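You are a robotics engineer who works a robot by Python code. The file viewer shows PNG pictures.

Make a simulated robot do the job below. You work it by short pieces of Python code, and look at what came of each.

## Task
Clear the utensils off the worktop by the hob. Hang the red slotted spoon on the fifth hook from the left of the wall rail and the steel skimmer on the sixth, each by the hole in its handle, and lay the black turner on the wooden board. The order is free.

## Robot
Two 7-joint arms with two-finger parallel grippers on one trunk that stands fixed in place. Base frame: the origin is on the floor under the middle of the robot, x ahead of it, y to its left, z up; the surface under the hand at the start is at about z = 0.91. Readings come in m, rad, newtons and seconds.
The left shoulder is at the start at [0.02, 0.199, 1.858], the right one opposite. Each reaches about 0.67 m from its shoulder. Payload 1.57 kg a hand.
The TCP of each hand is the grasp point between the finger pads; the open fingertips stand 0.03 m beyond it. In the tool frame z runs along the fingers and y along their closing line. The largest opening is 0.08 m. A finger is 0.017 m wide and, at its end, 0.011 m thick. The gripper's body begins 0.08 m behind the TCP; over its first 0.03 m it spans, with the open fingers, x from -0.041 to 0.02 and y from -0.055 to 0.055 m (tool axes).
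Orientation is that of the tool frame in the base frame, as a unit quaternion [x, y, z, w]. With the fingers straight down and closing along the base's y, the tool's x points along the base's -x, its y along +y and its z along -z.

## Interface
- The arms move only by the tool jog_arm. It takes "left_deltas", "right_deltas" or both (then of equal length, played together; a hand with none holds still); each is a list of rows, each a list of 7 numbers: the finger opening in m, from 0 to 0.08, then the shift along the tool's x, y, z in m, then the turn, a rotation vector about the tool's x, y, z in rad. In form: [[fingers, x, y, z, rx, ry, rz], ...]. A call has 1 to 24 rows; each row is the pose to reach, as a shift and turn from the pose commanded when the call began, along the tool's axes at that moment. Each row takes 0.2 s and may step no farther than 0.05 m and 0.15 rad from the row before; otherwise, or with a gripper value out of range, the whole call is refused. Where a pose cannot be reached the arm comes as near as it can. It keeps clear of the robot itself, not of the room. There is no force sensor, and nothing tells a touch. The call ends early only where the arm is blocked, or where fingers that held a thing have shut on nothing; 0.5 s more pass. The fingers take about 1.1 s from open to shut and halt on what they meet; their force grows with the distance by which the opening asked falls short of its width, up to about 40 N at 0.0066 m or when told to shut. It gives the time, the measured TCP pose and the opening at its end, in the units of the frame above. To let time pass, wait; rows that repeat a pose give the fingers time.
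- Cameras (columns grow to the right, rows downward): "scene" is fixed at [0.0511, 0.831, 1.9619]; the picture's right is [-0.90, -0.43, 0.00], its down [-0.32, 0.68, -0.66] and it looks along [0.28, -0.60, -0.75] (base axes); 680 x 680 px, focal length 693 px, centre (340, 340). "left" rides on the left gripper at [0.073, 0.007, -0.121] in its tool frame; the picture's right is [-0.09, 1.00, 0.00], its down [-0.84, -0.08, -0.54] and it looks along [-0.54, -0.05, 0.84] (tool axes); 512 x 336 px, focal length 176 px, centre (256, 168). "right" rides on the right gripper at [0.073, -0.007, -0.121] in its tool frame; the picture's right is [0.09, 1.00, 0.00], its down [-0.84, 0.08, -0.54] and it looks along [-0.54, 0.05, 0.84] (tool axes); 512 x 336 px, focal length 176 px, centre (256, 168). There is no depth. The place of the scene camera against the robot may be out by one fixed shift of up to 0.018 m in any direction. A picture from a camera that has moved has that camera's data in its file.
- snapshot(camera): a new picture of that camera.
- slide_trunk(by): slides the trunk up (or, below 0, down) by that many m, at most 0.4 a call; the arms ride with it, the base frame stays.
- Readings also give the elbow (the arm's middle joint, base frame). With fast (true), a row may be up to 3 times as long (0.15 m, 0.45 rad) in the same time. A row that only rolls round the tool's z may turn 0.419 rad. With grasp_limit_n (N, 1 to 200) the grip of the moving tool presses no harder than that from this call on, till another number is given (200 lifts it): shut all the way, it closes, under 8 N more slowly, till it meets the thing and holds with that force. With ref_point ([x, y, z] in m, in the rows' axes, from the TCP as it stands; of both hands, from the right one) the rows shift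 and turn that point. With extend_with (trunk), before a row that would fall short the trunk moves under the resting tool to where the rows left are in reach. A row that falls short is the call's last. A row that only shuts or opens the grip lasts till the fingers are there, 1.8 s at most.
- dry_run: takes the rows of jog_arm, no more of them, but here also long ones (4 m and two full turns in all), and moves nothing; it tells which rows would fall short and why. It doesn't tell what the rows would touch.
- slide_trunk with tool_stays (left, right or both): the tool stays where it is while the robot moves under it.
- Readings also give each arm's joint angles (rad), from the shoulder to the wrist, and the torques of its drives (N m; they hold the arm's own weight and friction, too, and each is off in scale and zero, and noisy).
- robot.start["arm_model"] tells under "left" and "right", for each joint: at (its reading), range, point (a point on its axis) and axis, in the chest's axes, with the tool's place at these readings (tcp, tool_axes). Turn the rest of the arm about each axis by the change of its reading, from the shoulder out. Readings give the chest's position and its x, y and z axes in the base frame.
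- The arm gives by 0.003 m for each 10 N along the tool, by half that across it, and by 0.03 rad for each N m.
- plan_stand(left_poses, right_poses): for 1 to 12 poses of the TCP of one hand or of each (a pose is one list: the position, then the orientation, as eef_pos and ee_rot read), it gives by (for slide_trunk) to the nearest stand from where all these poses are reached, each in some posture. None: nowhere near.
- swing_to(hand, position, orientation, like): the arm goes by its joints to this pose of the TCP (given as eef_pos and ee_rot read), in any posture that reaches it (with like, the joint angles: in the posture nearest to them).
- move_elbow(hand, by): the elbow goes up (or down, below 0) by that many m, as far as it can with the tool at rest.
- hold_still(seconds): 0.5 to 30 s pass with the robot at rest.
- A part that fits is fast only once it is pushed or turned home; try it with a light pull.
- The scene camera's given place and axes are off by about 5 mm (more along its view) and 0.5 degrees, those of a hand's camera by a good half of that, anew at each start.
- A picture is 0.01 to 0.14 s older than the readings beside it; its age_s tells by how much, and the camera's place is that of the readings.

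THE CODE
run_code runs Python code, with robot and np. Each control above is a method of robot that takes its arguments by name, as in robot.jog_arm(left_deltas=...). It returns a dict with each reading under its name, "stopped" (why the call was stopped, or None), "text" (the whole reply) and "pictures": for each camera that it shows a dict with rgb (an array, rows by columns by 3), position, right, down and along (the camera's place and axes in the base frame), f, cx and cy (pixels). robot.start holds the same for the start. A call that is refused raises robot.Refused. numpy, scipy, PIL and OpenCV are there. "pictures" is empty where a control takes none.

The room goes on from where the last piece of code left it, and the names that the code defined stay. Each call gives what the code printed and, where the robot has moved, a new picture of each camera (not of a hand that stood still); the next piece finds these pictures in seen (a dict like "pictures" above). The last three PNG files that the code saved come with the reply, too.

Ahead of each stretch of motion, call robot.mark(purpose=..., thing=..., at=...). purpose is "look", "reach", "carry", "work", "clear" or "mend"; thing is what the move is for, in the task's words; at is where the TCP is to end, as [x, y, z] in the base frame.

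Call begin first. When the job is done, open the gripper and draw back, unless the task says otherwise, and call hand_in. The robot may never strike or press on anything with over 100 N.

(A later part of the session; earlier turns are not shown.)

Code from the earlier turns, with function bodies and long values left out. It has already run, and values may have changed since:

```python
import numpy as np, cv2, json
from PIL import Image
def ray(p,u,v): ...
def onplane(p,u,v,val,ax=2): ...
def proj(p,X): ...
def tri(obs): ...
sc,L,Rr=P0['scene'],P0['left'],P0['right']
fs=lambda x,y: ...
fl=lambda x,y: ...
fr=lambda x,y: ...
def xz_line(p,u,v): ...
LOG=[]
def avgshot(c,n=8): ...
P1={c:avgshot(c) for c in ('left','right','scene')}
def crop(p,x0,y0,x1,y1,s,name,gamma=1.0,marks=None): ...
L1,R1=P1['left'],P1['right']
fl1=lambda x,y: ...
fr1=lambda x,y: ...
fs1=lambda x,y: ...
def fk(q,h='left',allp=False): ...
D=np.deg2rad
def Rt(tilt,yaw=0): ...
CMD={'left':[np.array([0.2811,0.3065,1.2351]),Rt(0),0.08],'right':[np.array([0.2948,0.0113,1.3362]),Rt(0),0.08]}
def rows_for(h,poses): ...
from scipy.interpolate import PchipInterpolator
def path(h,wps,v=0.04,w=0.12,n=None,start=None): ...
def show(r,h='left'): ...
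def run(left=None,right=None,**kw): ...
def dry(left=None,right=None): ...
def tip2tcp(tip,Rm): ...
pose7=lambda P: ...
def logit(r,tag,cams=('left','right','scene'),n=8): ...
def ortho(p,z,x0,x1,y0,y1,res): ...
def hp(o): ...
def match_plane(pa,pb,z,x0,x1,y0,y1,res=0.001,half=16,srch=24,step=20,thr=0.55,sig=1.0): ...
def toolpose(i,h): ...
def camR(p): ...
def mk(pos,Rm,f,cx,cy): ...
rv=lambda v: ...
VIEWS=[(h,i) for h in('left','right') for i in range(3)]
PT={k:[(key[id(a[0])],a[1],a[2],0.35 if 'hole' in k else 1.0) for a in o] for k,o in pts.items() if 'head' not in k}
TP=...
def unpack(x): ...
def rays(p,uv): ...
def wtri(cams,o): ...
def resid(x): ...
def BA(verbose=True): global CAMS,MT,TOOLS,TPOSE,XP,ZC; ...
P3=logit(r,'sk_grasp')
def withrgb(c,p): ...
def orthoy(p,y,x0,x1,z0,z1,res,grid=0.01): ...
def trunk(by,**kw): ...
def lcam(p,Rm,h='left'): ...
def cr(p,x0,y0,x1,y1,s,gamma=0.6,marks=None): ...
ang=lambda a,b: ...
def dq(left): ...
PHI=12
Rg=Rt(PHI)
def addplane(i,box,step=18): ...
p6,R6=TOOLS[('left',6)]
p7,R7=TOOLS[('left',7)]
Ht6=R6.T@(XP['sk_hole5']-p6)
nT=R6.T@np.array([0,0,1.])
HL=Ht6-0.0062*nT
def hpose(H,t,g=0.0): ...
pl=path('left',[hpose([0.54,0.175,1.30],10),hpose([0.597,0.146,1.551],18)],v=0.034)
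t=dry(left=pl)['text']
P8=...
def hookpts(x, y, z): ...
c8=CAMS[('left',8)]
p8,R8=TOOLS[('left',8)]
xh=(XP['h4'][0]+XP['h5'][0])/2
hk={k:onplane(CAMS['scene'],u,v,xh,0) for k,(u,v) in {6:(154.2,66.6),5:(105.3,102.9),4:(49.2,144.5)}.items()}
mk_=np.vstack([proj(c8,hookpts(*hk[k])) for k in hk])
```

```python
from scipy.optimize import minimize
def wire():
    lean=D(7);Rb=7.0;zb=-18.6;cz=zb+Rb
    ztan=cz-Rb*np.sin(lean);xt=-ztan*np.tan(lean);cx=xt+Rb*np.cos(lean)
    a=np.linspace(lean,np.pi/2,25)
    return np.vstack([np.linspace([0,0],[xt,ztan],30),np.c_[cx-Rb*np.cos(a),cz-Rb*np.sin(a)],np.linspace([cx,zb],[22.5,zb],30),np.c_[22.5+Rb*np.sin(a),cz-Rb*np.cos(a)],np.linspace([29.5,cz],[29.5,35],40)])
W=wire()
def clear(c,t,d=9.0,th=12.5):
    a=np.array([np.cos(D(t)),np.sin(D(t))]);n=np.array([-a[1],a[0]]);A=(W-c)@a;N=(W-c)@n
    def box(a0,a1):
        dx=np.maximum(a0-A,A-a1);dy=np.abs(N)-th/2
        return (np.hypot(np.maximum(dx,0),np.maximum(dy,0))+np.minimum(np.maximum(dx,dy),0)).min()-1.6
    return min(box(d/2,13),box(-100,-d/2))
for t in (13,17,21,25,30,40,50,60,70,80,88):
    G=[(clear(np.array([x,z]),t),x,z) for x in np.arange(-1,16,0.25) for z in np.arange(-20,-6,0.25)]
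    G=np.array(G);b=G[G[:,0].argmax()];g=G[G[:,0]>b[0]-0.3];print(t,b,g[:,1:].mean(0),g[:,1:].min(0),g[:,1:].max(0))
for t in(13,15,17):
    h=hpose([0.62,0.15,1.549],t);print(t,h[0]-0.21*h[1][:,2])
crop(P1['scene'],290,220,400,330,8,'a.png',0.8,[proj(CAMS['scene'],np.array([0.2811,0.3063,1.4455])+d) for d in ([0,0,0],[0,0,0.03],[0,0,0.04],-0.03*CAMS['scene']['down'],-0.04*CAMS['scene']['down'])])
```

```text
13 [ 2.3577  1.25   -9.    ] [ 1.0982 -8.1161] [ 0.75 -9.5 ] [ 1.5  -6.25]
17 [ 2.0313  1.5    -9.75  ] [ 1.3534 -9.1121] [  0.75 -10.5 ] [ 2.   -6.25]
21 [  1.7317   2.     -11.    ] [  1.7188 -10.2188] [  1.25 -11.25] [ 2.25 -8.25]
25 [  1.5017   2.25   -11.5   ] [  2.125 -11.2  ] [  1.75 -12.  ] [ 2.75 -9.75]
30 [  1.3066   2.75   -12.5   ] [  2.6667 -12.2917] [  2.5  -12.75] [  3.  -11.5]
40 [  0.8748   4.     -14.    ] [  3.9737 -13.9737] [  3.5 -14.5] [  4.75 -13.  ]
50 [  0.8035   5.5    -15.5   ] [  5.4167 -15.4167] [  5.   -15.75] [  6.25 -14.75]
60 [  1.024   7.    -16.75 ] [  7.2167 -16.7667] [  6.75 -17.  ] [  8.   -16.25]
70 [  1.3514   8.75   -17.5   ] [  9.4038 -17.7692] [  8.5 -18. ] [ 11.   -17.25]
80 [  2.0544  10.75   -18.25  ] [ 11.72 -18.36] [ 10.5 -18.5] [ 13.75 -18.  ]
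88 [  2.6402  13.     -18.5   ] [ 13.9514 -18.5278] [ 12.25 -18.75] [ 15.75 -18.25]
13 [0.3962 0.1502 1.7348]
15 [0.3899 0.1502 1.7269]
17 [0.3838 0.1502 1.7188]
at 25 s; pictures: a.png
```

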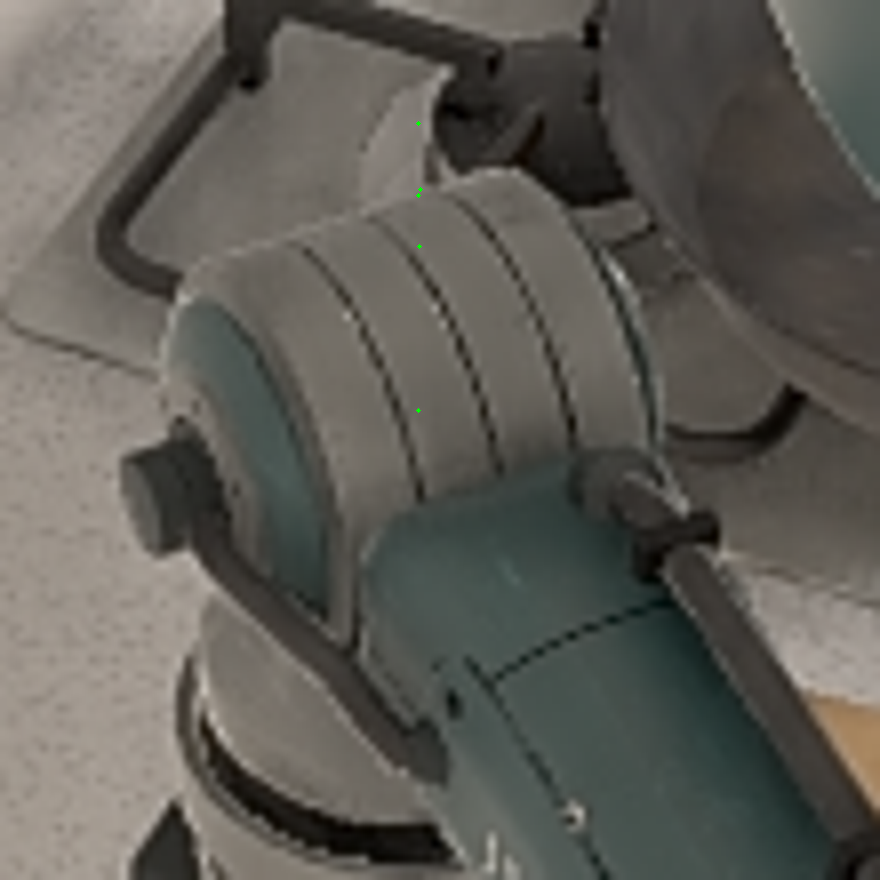

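```python
T6=np.array([0.6215,0.1504,1.540]);BIAS=np.array([-0.0008,-0.001,-0.0012])
def hp_(T,dx,dz,t,g=0.0): return hpose(T+np.array([dx,0,dz])/1000-BIAS,t,g)
ARC=[(0.2,0,14),(1.2,-8.5,15),(2.2,-11.3,25),(4.0,-14,40),(5.4,-15.4,50),(7.2,-16.8,60),(9.4,-17.8,70),(11.7,-18.4,80),(14,-18.7,87)]
pl=path('left',[hp_(T6,-1.6,9.5,14)],v=0.009,w=0.04)
t=dry(left=pl+[hp_(T6,*a) for a in ARC])['text']
if t.startswith('every'):
    r=run(left=pl);P9=logit(r,'sk_over',cams=('left','scene'))
def holeview(i,T,box,name='a.png',s=18):
    p,Rm=toolpose(i,'left');print('hole centre - tip (mm)',(p+Rm@HL-T)*1000,'pred px',proj(CAMS['scene'],p+Rm@(HL+0.0062*nT)))
    m=[list(proj(CAMS['scene'],p+Rm@(HL+0.0062*nT)))+[(0,255,0)],list(proj(CAMS['scene'],p+Rm@(HL-0.0062*nT)))+[(0,200,255)],list(proj(CAMS['scene'],T))+[(255,0,0)]]
    crop(LOG[i]['pics']['scene'],*box,s,name,0.7,m)
    c=lcam(p,Rm);mk_=np.vstack([proj(c,np.c_[0.6215+W[::12,0]/1000,np.full(len(W[::12]),y),1.54+W[::12,1]/1000]) for y in(0.1504,0.2503,0.3502,0.4501,0.55)])
    Image.fromarray(np.vstack([cr(LOG[i]['pics']['left'],240,175,430,245,8,1,mk_),cr(LOG[i]['pics']['left'],240,175,430,245,8,1)])).save('b.png')
holeview(len(LOG)-1,T6,(125,40,195,90))
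```

```text
every row is in reach
t 26.3 stopped None 
 pos [0.4853, 0.1512, 1.5427] fk [0.4851 0.1508 1.5431] cmd [0.4858 0.1516 1.5439] roterr [-0.0024 -0.0022 -0.0015] gap 0.0081 
 q [1.557, 0.387, -0.925, 1.292, 1.009, -1.845, 0.681] tq [11.29, -0.15, 3.29, 0.75, -0.23, 0.3, -0.01] elbow [0.2511, 0.2696, 1.6106] chest [0.0001, 0.0001, 1.5976]
hole centre - tip (mm) [-1.4937  0.0848  9.9328] pred px [153.8273  54.9787]
at 26 s; pictures: scene, left, a.png, b.png
```

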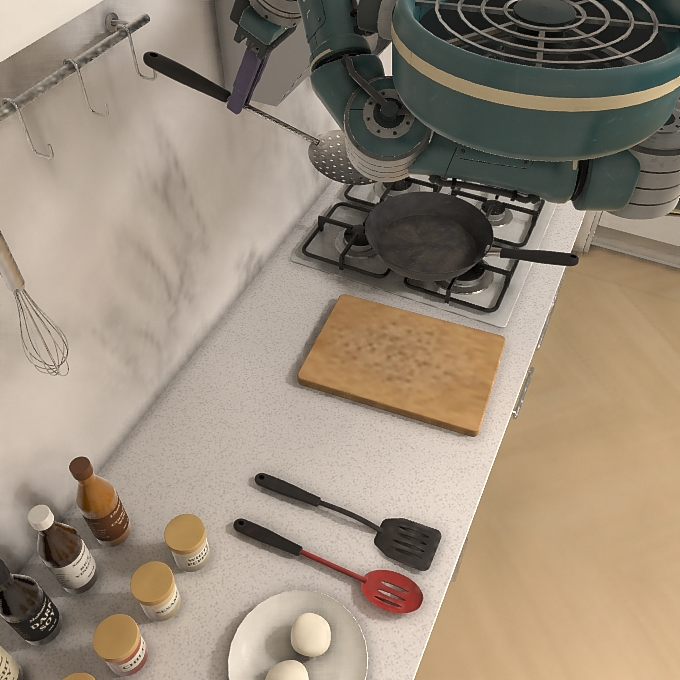

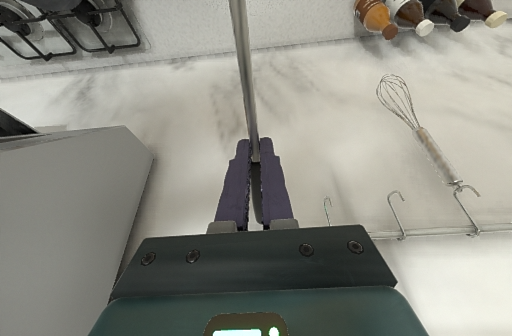

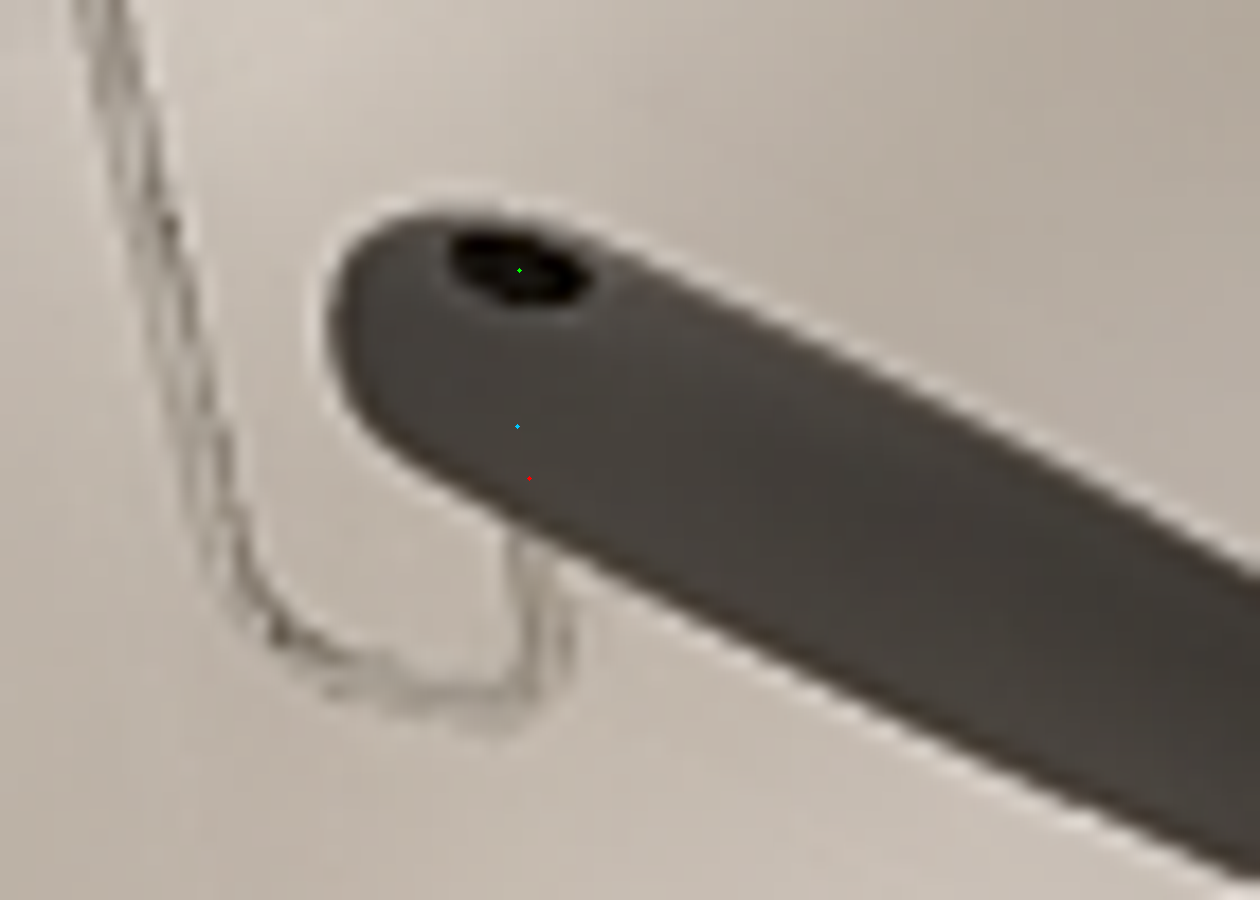

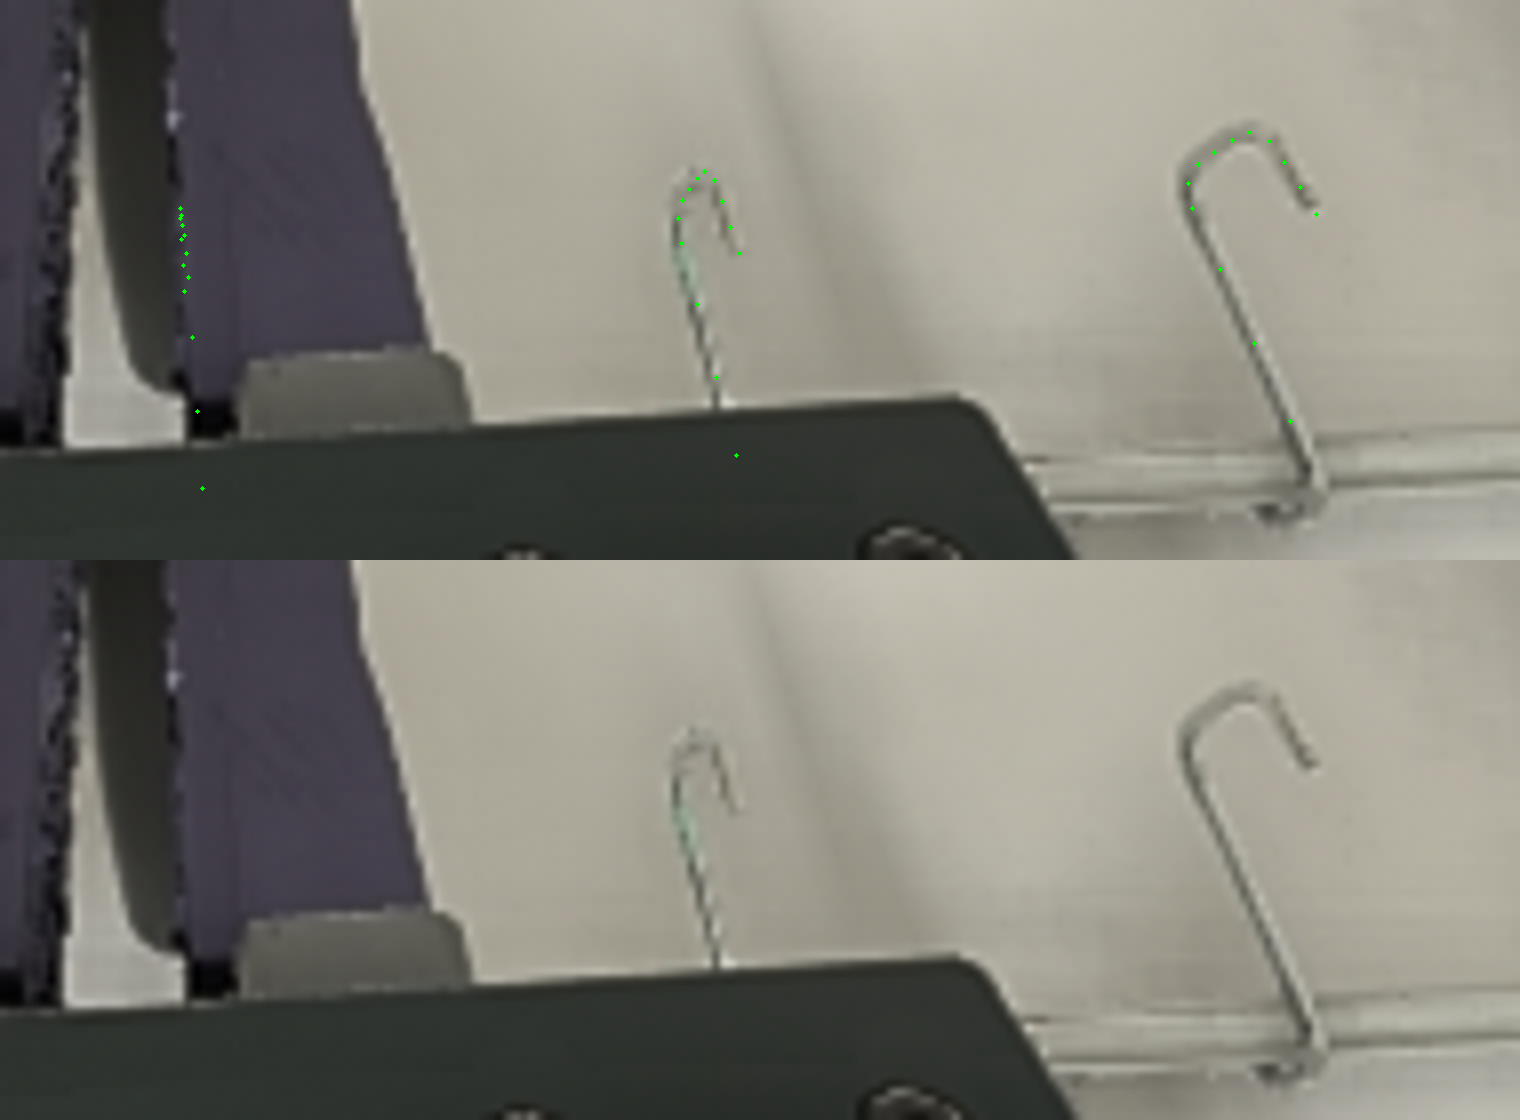

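```python
BIAS=np.array([-0.0007,-0.0006,-0.0008])
pl=path('left',[hp_(T6,1.3,-9,16)],v=0.005,w=0.04)
r=run(left=pl);P10=logit(r,'sk_on',cams=('left','scene'))
holeview(len(LOG)-1,T6,(125,40,195,90))
```

```text
t 28.2 stopped None 
 pos [0.4886, 0.1506, 1.5203] fk [0.4885 0.151  1.5203] cmd [0.4889 0.1512 1.5203] roterr [0.0005 0.0016 0.0019] gap 0.0081 
 q [1.48, 0.422, -0.934, 1.377, 0.97, -1.791, 0.717] tq [11.04, -0.2, 3.2, 0.79, -0.27, 0.27, 0.02] elbow [0.2454, 0.2794, 1.5927] chest [0.0001, 0.0001, 1.5976]
hole centre - tip (mm) [ 1.5906  0.5238 -8.3744] pred px [154.597   68.5251]
at 28 s; pictures: scene, left, a.png, b.png
```

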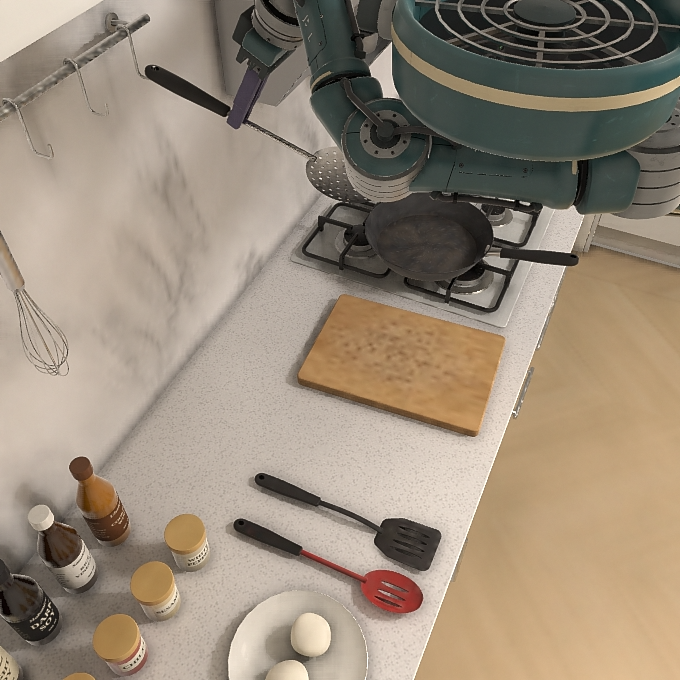

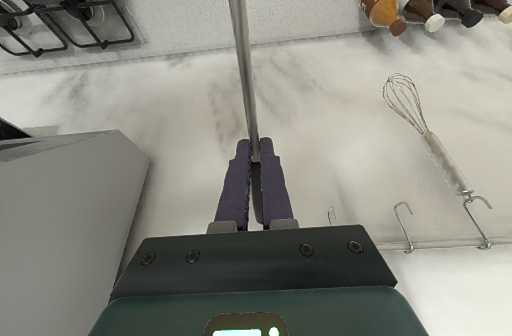

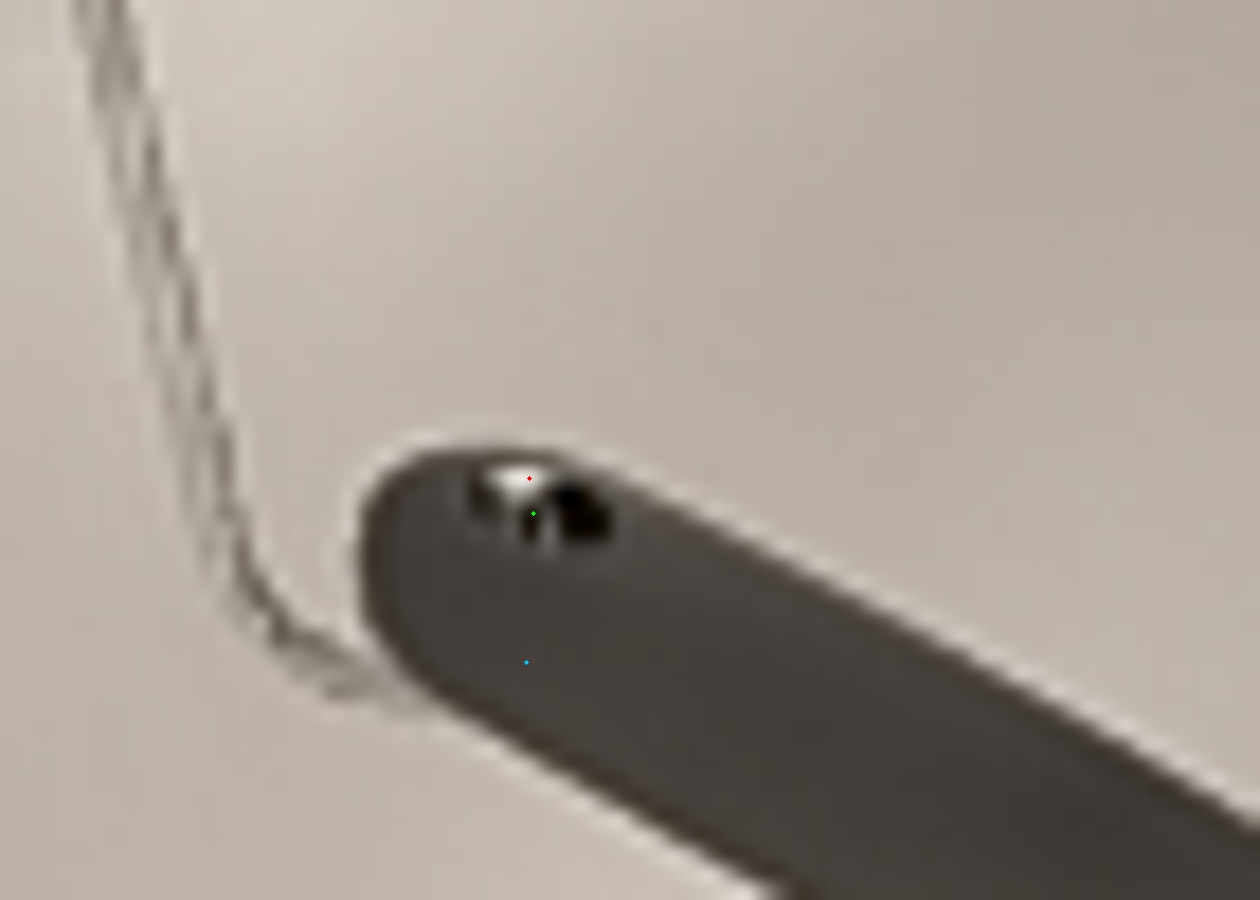

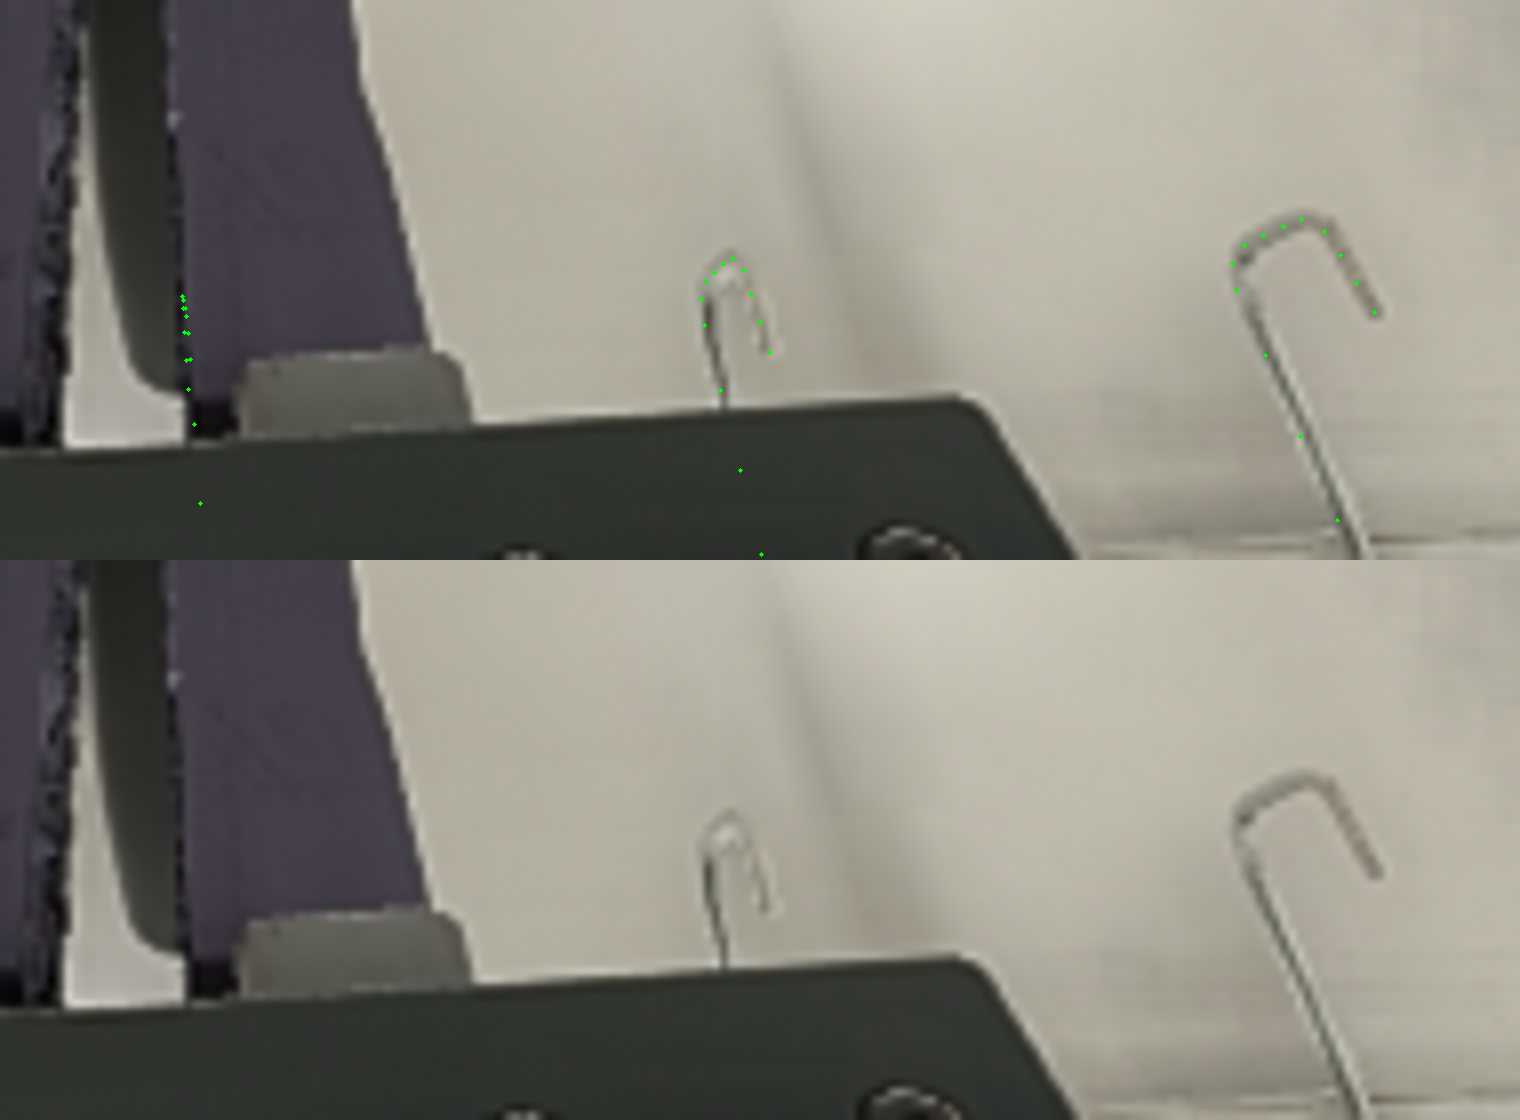

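```python
BIAS=np.array([-0.0007,-0.0005,-0.0004])
A_=np.array([(1.3,-9,16),(2.2,-11.3,25),(4.0,-14,40),(5.4,-15.4,50),(7.2,-16.8,60),(9.4,-17.8,70),(11.7,-18.4,80),(14,-19.3,88)])
fa=PchipInterpolator(A_[:,2],A_[:,:2])
def arc(T,t0,t1,n):
    k=np.arange(n);sp=np.minimum(1,np.minimum((k+0.9)/2.4,(n-k-0.1)/2.4));ts=t0+(t1-t0)*np.cumsum(sp)/sp.sum()
    return [hp_(T,*fa(t),t) for t in ts]
pl=arc(T6,16,56,14)
t=dry(left=pl)['text']
if t.startswith('every'):
    r=run(left=pl);P11=logit(r,'sk_half',cams=('left','scene'))
    holeview(len(LOG)-1,T6,(120,50,190,100))
```

```text
every row is in reach
t 31.5 stopped None 
 pos [0.5321, 0.1493, 1.4287] fk [0.5326 0.1499 1.4291] cmd [0.5329 0.1511 1.4288] roterr [-0.0028  0.0003 -0.0005] gap 0.0081 
 q [0.934, 0.616, -1.079, 1.759, 0.051, -1.103, 1.152] tq [8.44, 0.4, 3.71, 1.47, -0.69, 0.4, 0.09] elbow [0.1952, 0.3192, 1.4817] chest [0.0001, 0.0001, 1.5976]
hole centre - tip (mm) [  6.7618  -0.9123 -15.887 ] pred px [155.6497  75.1329]
at 32 s; pictures: scene, left, a.png, b.png
```

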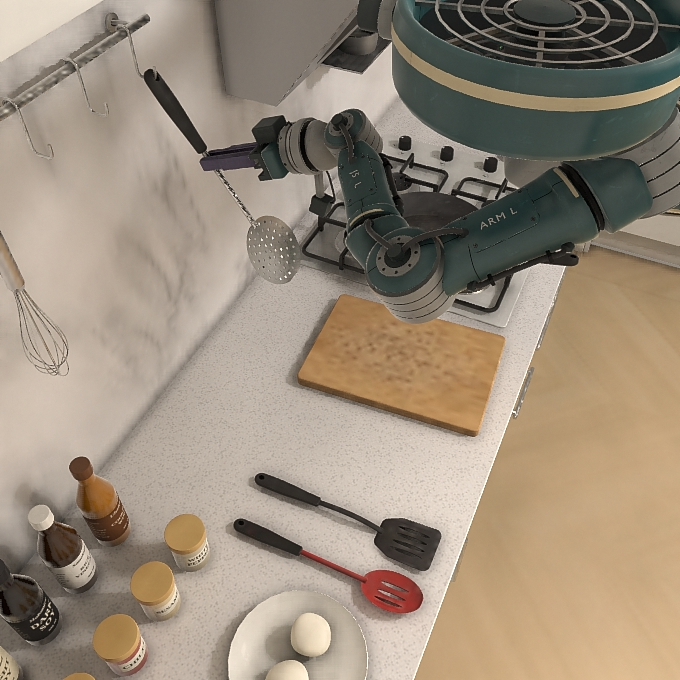

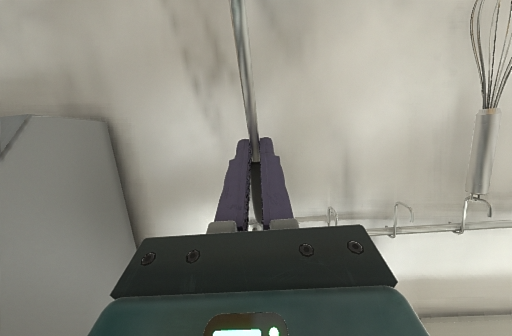

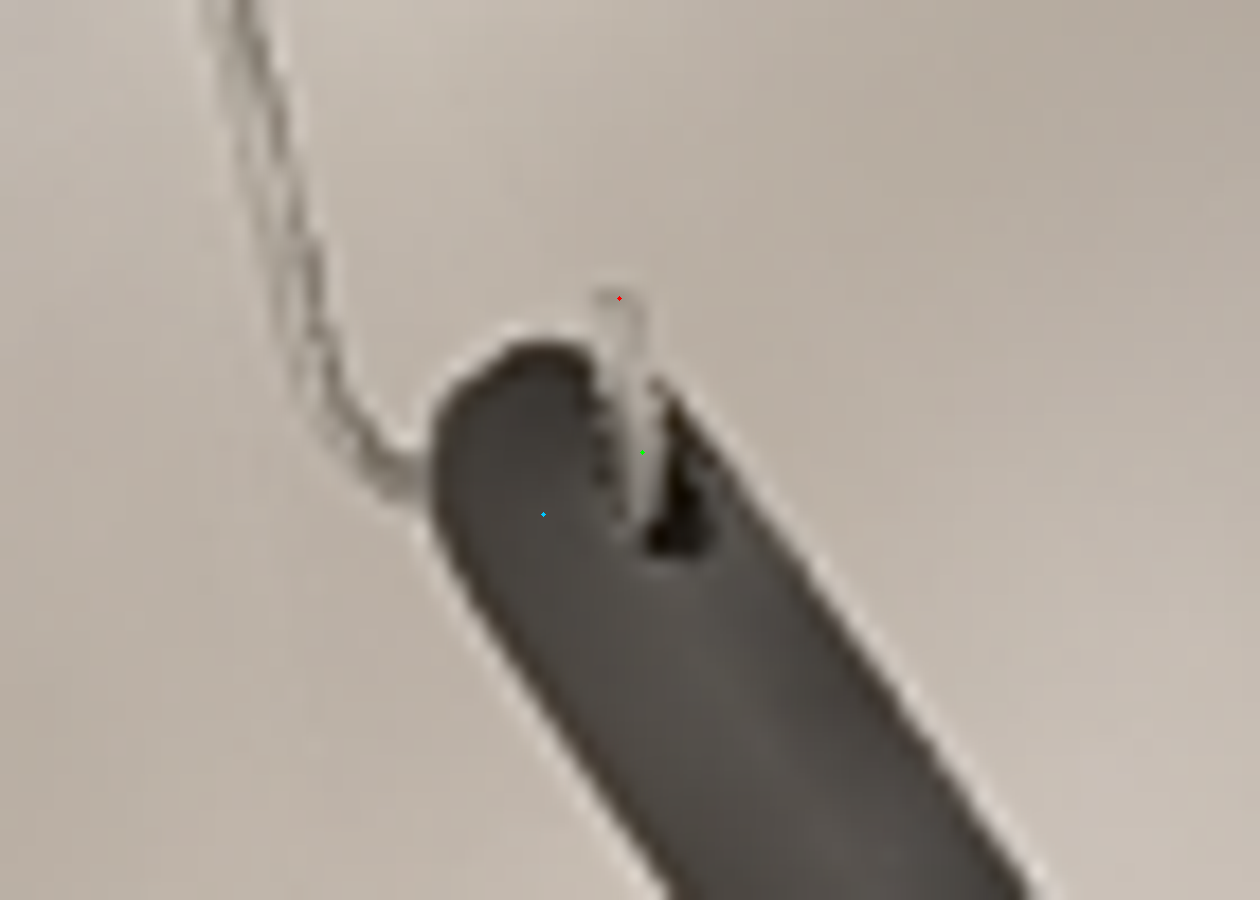

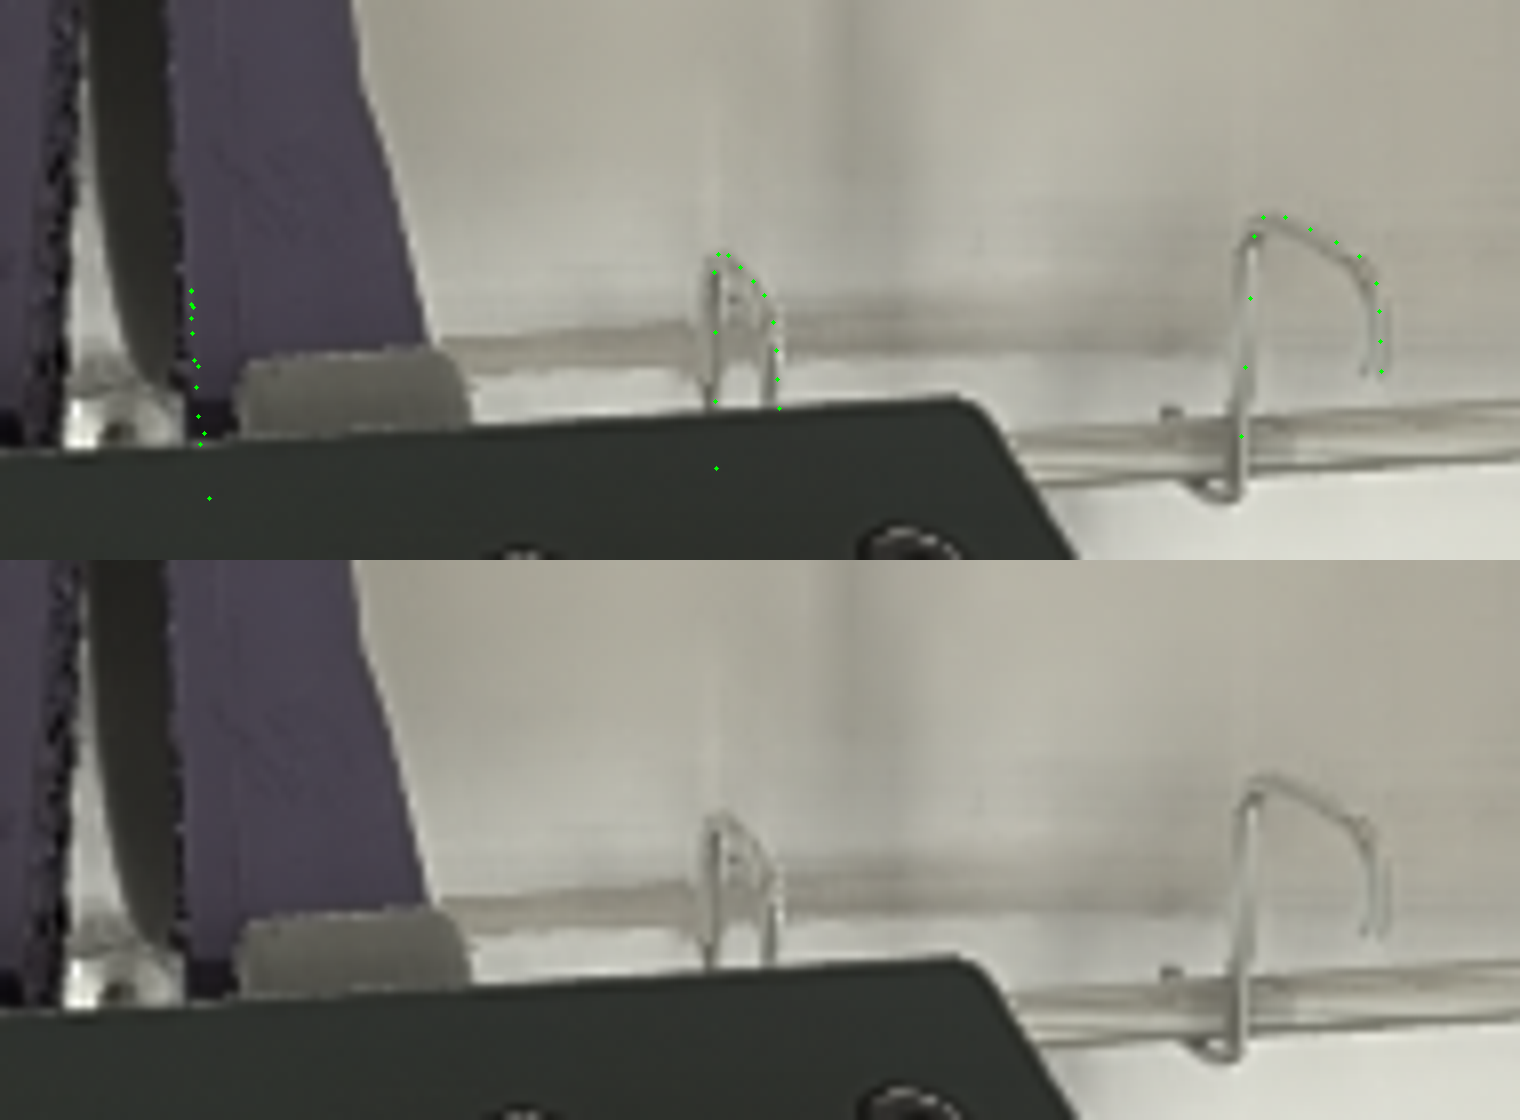

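```python
BIAS=np.array([-0.0007,-0.0007,-0.0007])
pl=arc(T6,56,88,12)
t=dry(left=pl)['text']
if t.startswith('every'):
    r=run(left=pl);P12=logit(r,'sk_vert',cams=('left','scene'))
    holeview(len(LOG)-1,T6,(120,50,190,100))
```

```text
every row is in reach
t 34.4 stopped None 
 pos [0.6053, 0.1502, 1.3909] fk [0.6053 0.1498 1.3907] cmd [0.6056 0.1513 1.3898] roterr [ 0.0028  0.0032 -0.0002] gap 0.0081 
 q [0.862, 0.178, -1.117, 0.658, -1.522, -0.7, 2.478] tq [9.29, -0.46, 1.65, 1.47, 0.0, -0.32, 0.02] elbow [0.2088, 0.2212, 1.4517] chest [0.0002, 0.0001, 1.5976]
hole centre - tip (mm) [ 14.384   -0.6698 -17.6613] pred px [152.1329  77.8386]
at 34 s; pictures: scene, left, a.png, b.png
```

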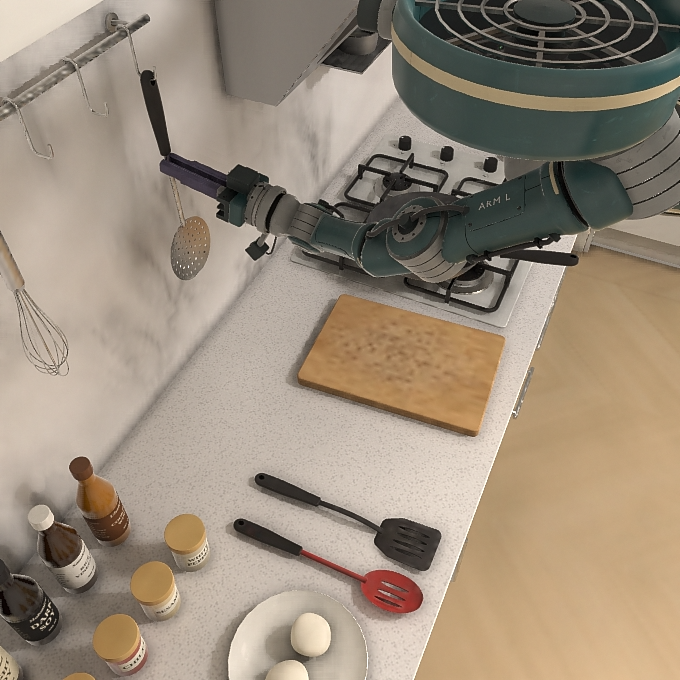

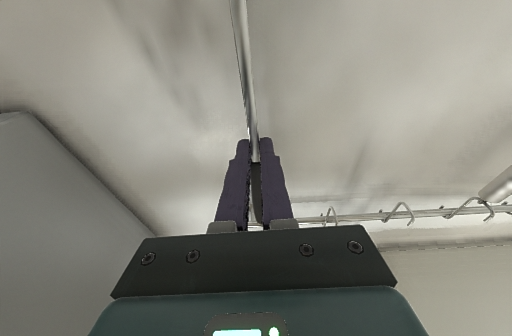

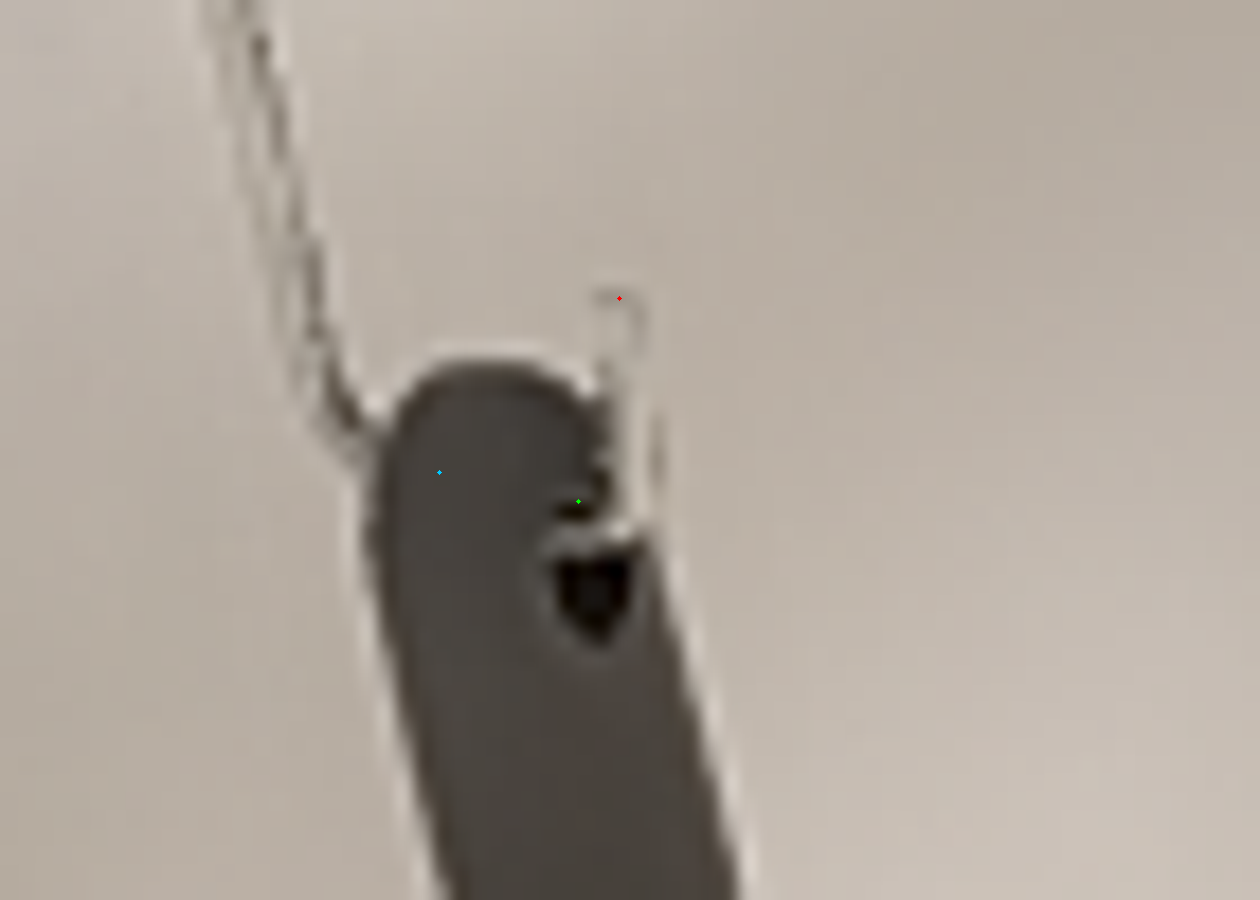

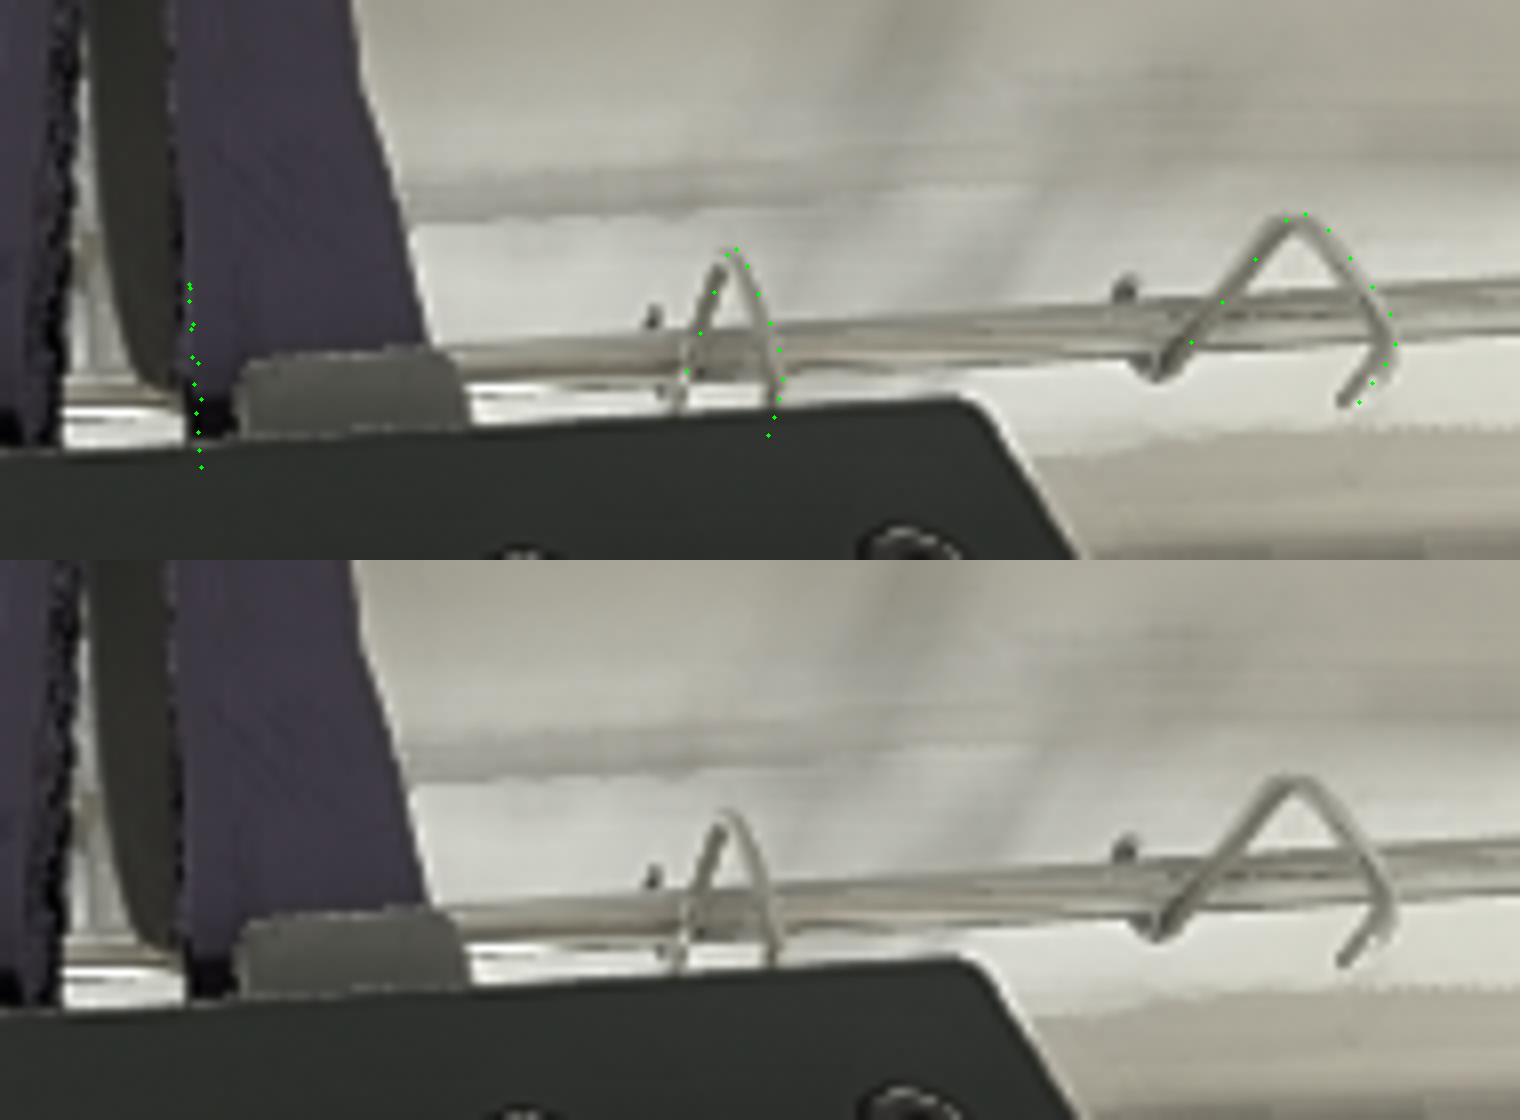

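```python
p_,R_,_=CMD['left']
tg=tip2tcp([0.300,0.3205,0.9135],Rg)
st=[p_,R_,0.042]
pl=path('left',[[p_+[-0.06,0.003,-0.012],Rt(93),0.042],[[0.42,0.23,1.27],Rt(55),0.042],[tg+[0,0,0.14],Rg,0.042]],v=0.04,w=0.12,start=st)
t=dry(left=[st]+pl)['text'];print(len(pl))
if t.startswith('every'):
    robot.mark(purpose='clear',thing='steel skimmer',at=[float(x) for x in p_+[-0.06,0.003,-0.012]])
    r=run(left=[st])
    a=avgshot('scene',3)
    dark=(a['rgb'][85:140,140:170].mean(-1)<70).sum();print('dark handle px',dark)
    crop(a,100,40,260,300,4,'a.png')
    if dark>400:
        robot.mark(purpose='reach',thing='black turner',at=[float(x) for x in tg])
        r=run(left=pl);P13=logit(r,'tu_pre')
        crop(P13['scene'],100,40,260,300,4,'b.png')
```

```text
every row is in reach
15
t 35.6 stopped None 
 pos [0.6045, 0.1506, 1.3896] fk [0.6054 0.1508 1.3897] cmd [0.6056 0.1513 1.3898] roterr [ 0.0041  0.0017 -0.0018] gap 0.0423 
 q [0.864, 0.175, -1.121, 0.646, -1.527, -0.702, 2.487] tq [10.23, 0.2, 1.65, 1.97, -0.31, -0.69, 0.04] elbow [0.2102, 0.2181, 1.4504] chest [0.0001, 0.0001, 1.5976]
dark handle px 822
t 39.0 stopped None 
 pos [0.2939, 0.3202, 1.0827] fk [0.2933 0.3192 1.0824] cmd [0.2938 0.3205 1.0828] roterr [ 0.0042 -0.005   0.0016] gap 0.0423 
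 q [0.503, 0.894, -1.346, 1.25, 0.897, -0.606, 0.613] tq [4.72, 4.68, 2.37, 0.89, -0.08, 0.05, 0.09] elbow [0.1075, 0.3679, 1.4481] chest [0.0001, 0.0001, 1.5977]
at 39 s; pictures: scene, left, a.png, b.png
```

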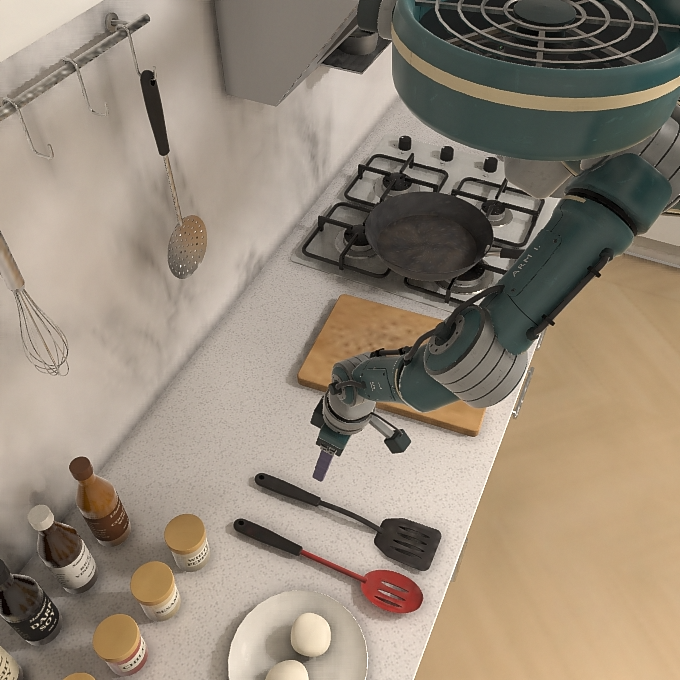

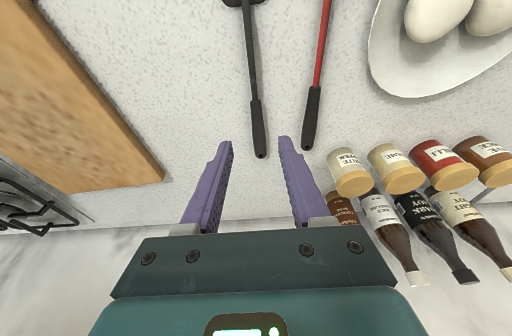

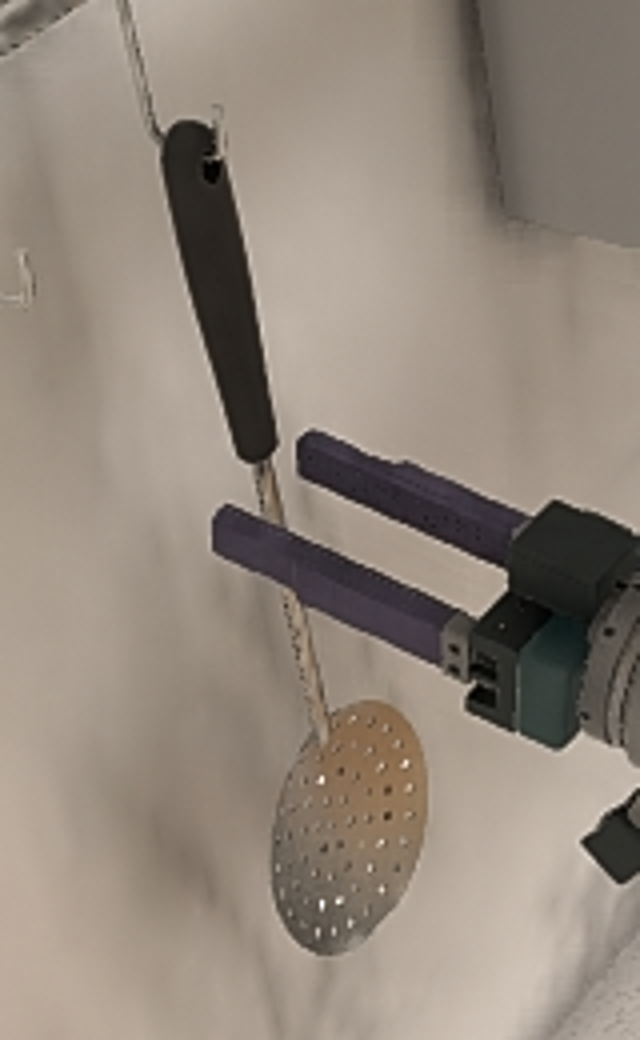

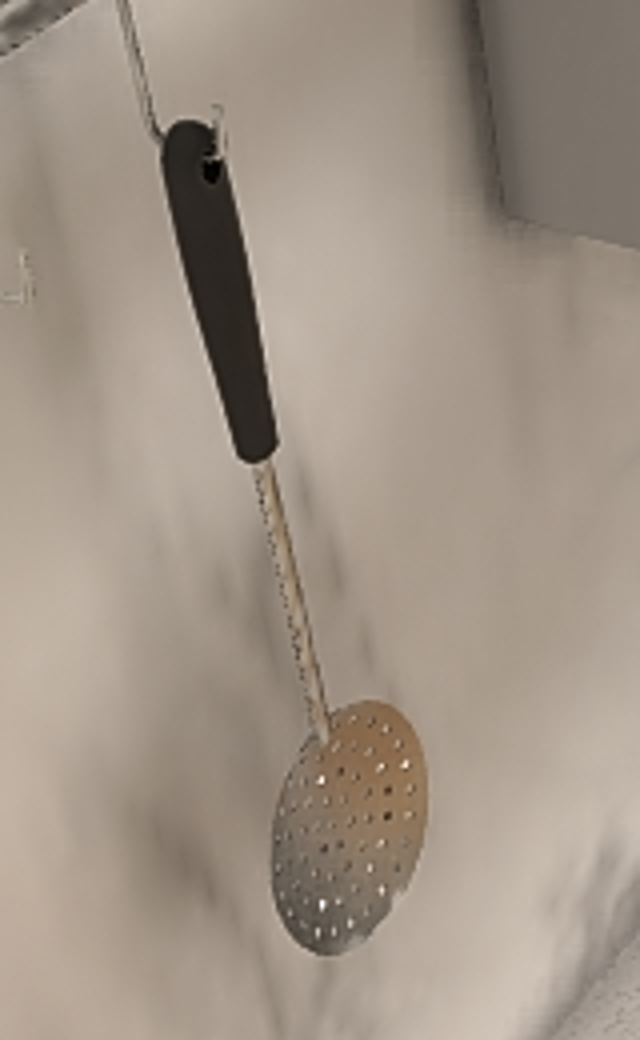

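```python
c13=lcam(*toolpose(13,'left'))
print('turner neck',onplane(c13,256.3,100.5,0.9203),'hole',onplane(c13,261.5,154.3,0.9217))
print('blade corners',[onplane(CAMS['scene'],u,v,0.911) for u,v in[(441.5,531),(429,571.5)]])
# board top corners: scene and right (view 2)
for s_,r_ in [((342,294),(256.3,169)),((505.5,335.5),(260,21.5)),((478.5,429),(380.5,24)),((297.5,377),(336,170.5))]:
    print(tri([(CAMS['scene'],*s_),(CAMS[('right',2)],*r_)]))
o=[ortho(withrgb(CAMS[k],p),0.927,0.05,0.55,-0.22,0.48,0.001) for k,p in(('scene',sc),(('left',1),L1))]
im=np.clip(np.hstack(o),0,255).astype(np.uint8);im[::50]=0;im[:,20::50]=0
Image.fromarray(im).save('a.png')
```

```text
turner neck [0.3153 0.3211 0.9203] hole [0.423  0.3211 0.9217]
blade corners [array([0.1127, 0.2768, 0.911 ]), array([0.1074, 0.3505, 0.911 ])]
(array([ 0.4876, -0.143 ,  0.9261]), [array([0.8, 0.8]), array([-0.2,  0.8])])
(array([ 0.1359, -0.1686,  0.9352]), [array([0.6, 0. ]), array([0.1, 0.8])])
(array([0.1164, 0.071 , 0.9317]), [array([0.7, 0.1]), array([-0.2,  0.8])])
(array([0.4676, 0.1028, 0.9298]), [array([0.6, 0.6]), array([-0.1,  0.5])])
at 39 s; pictures: a.png
```

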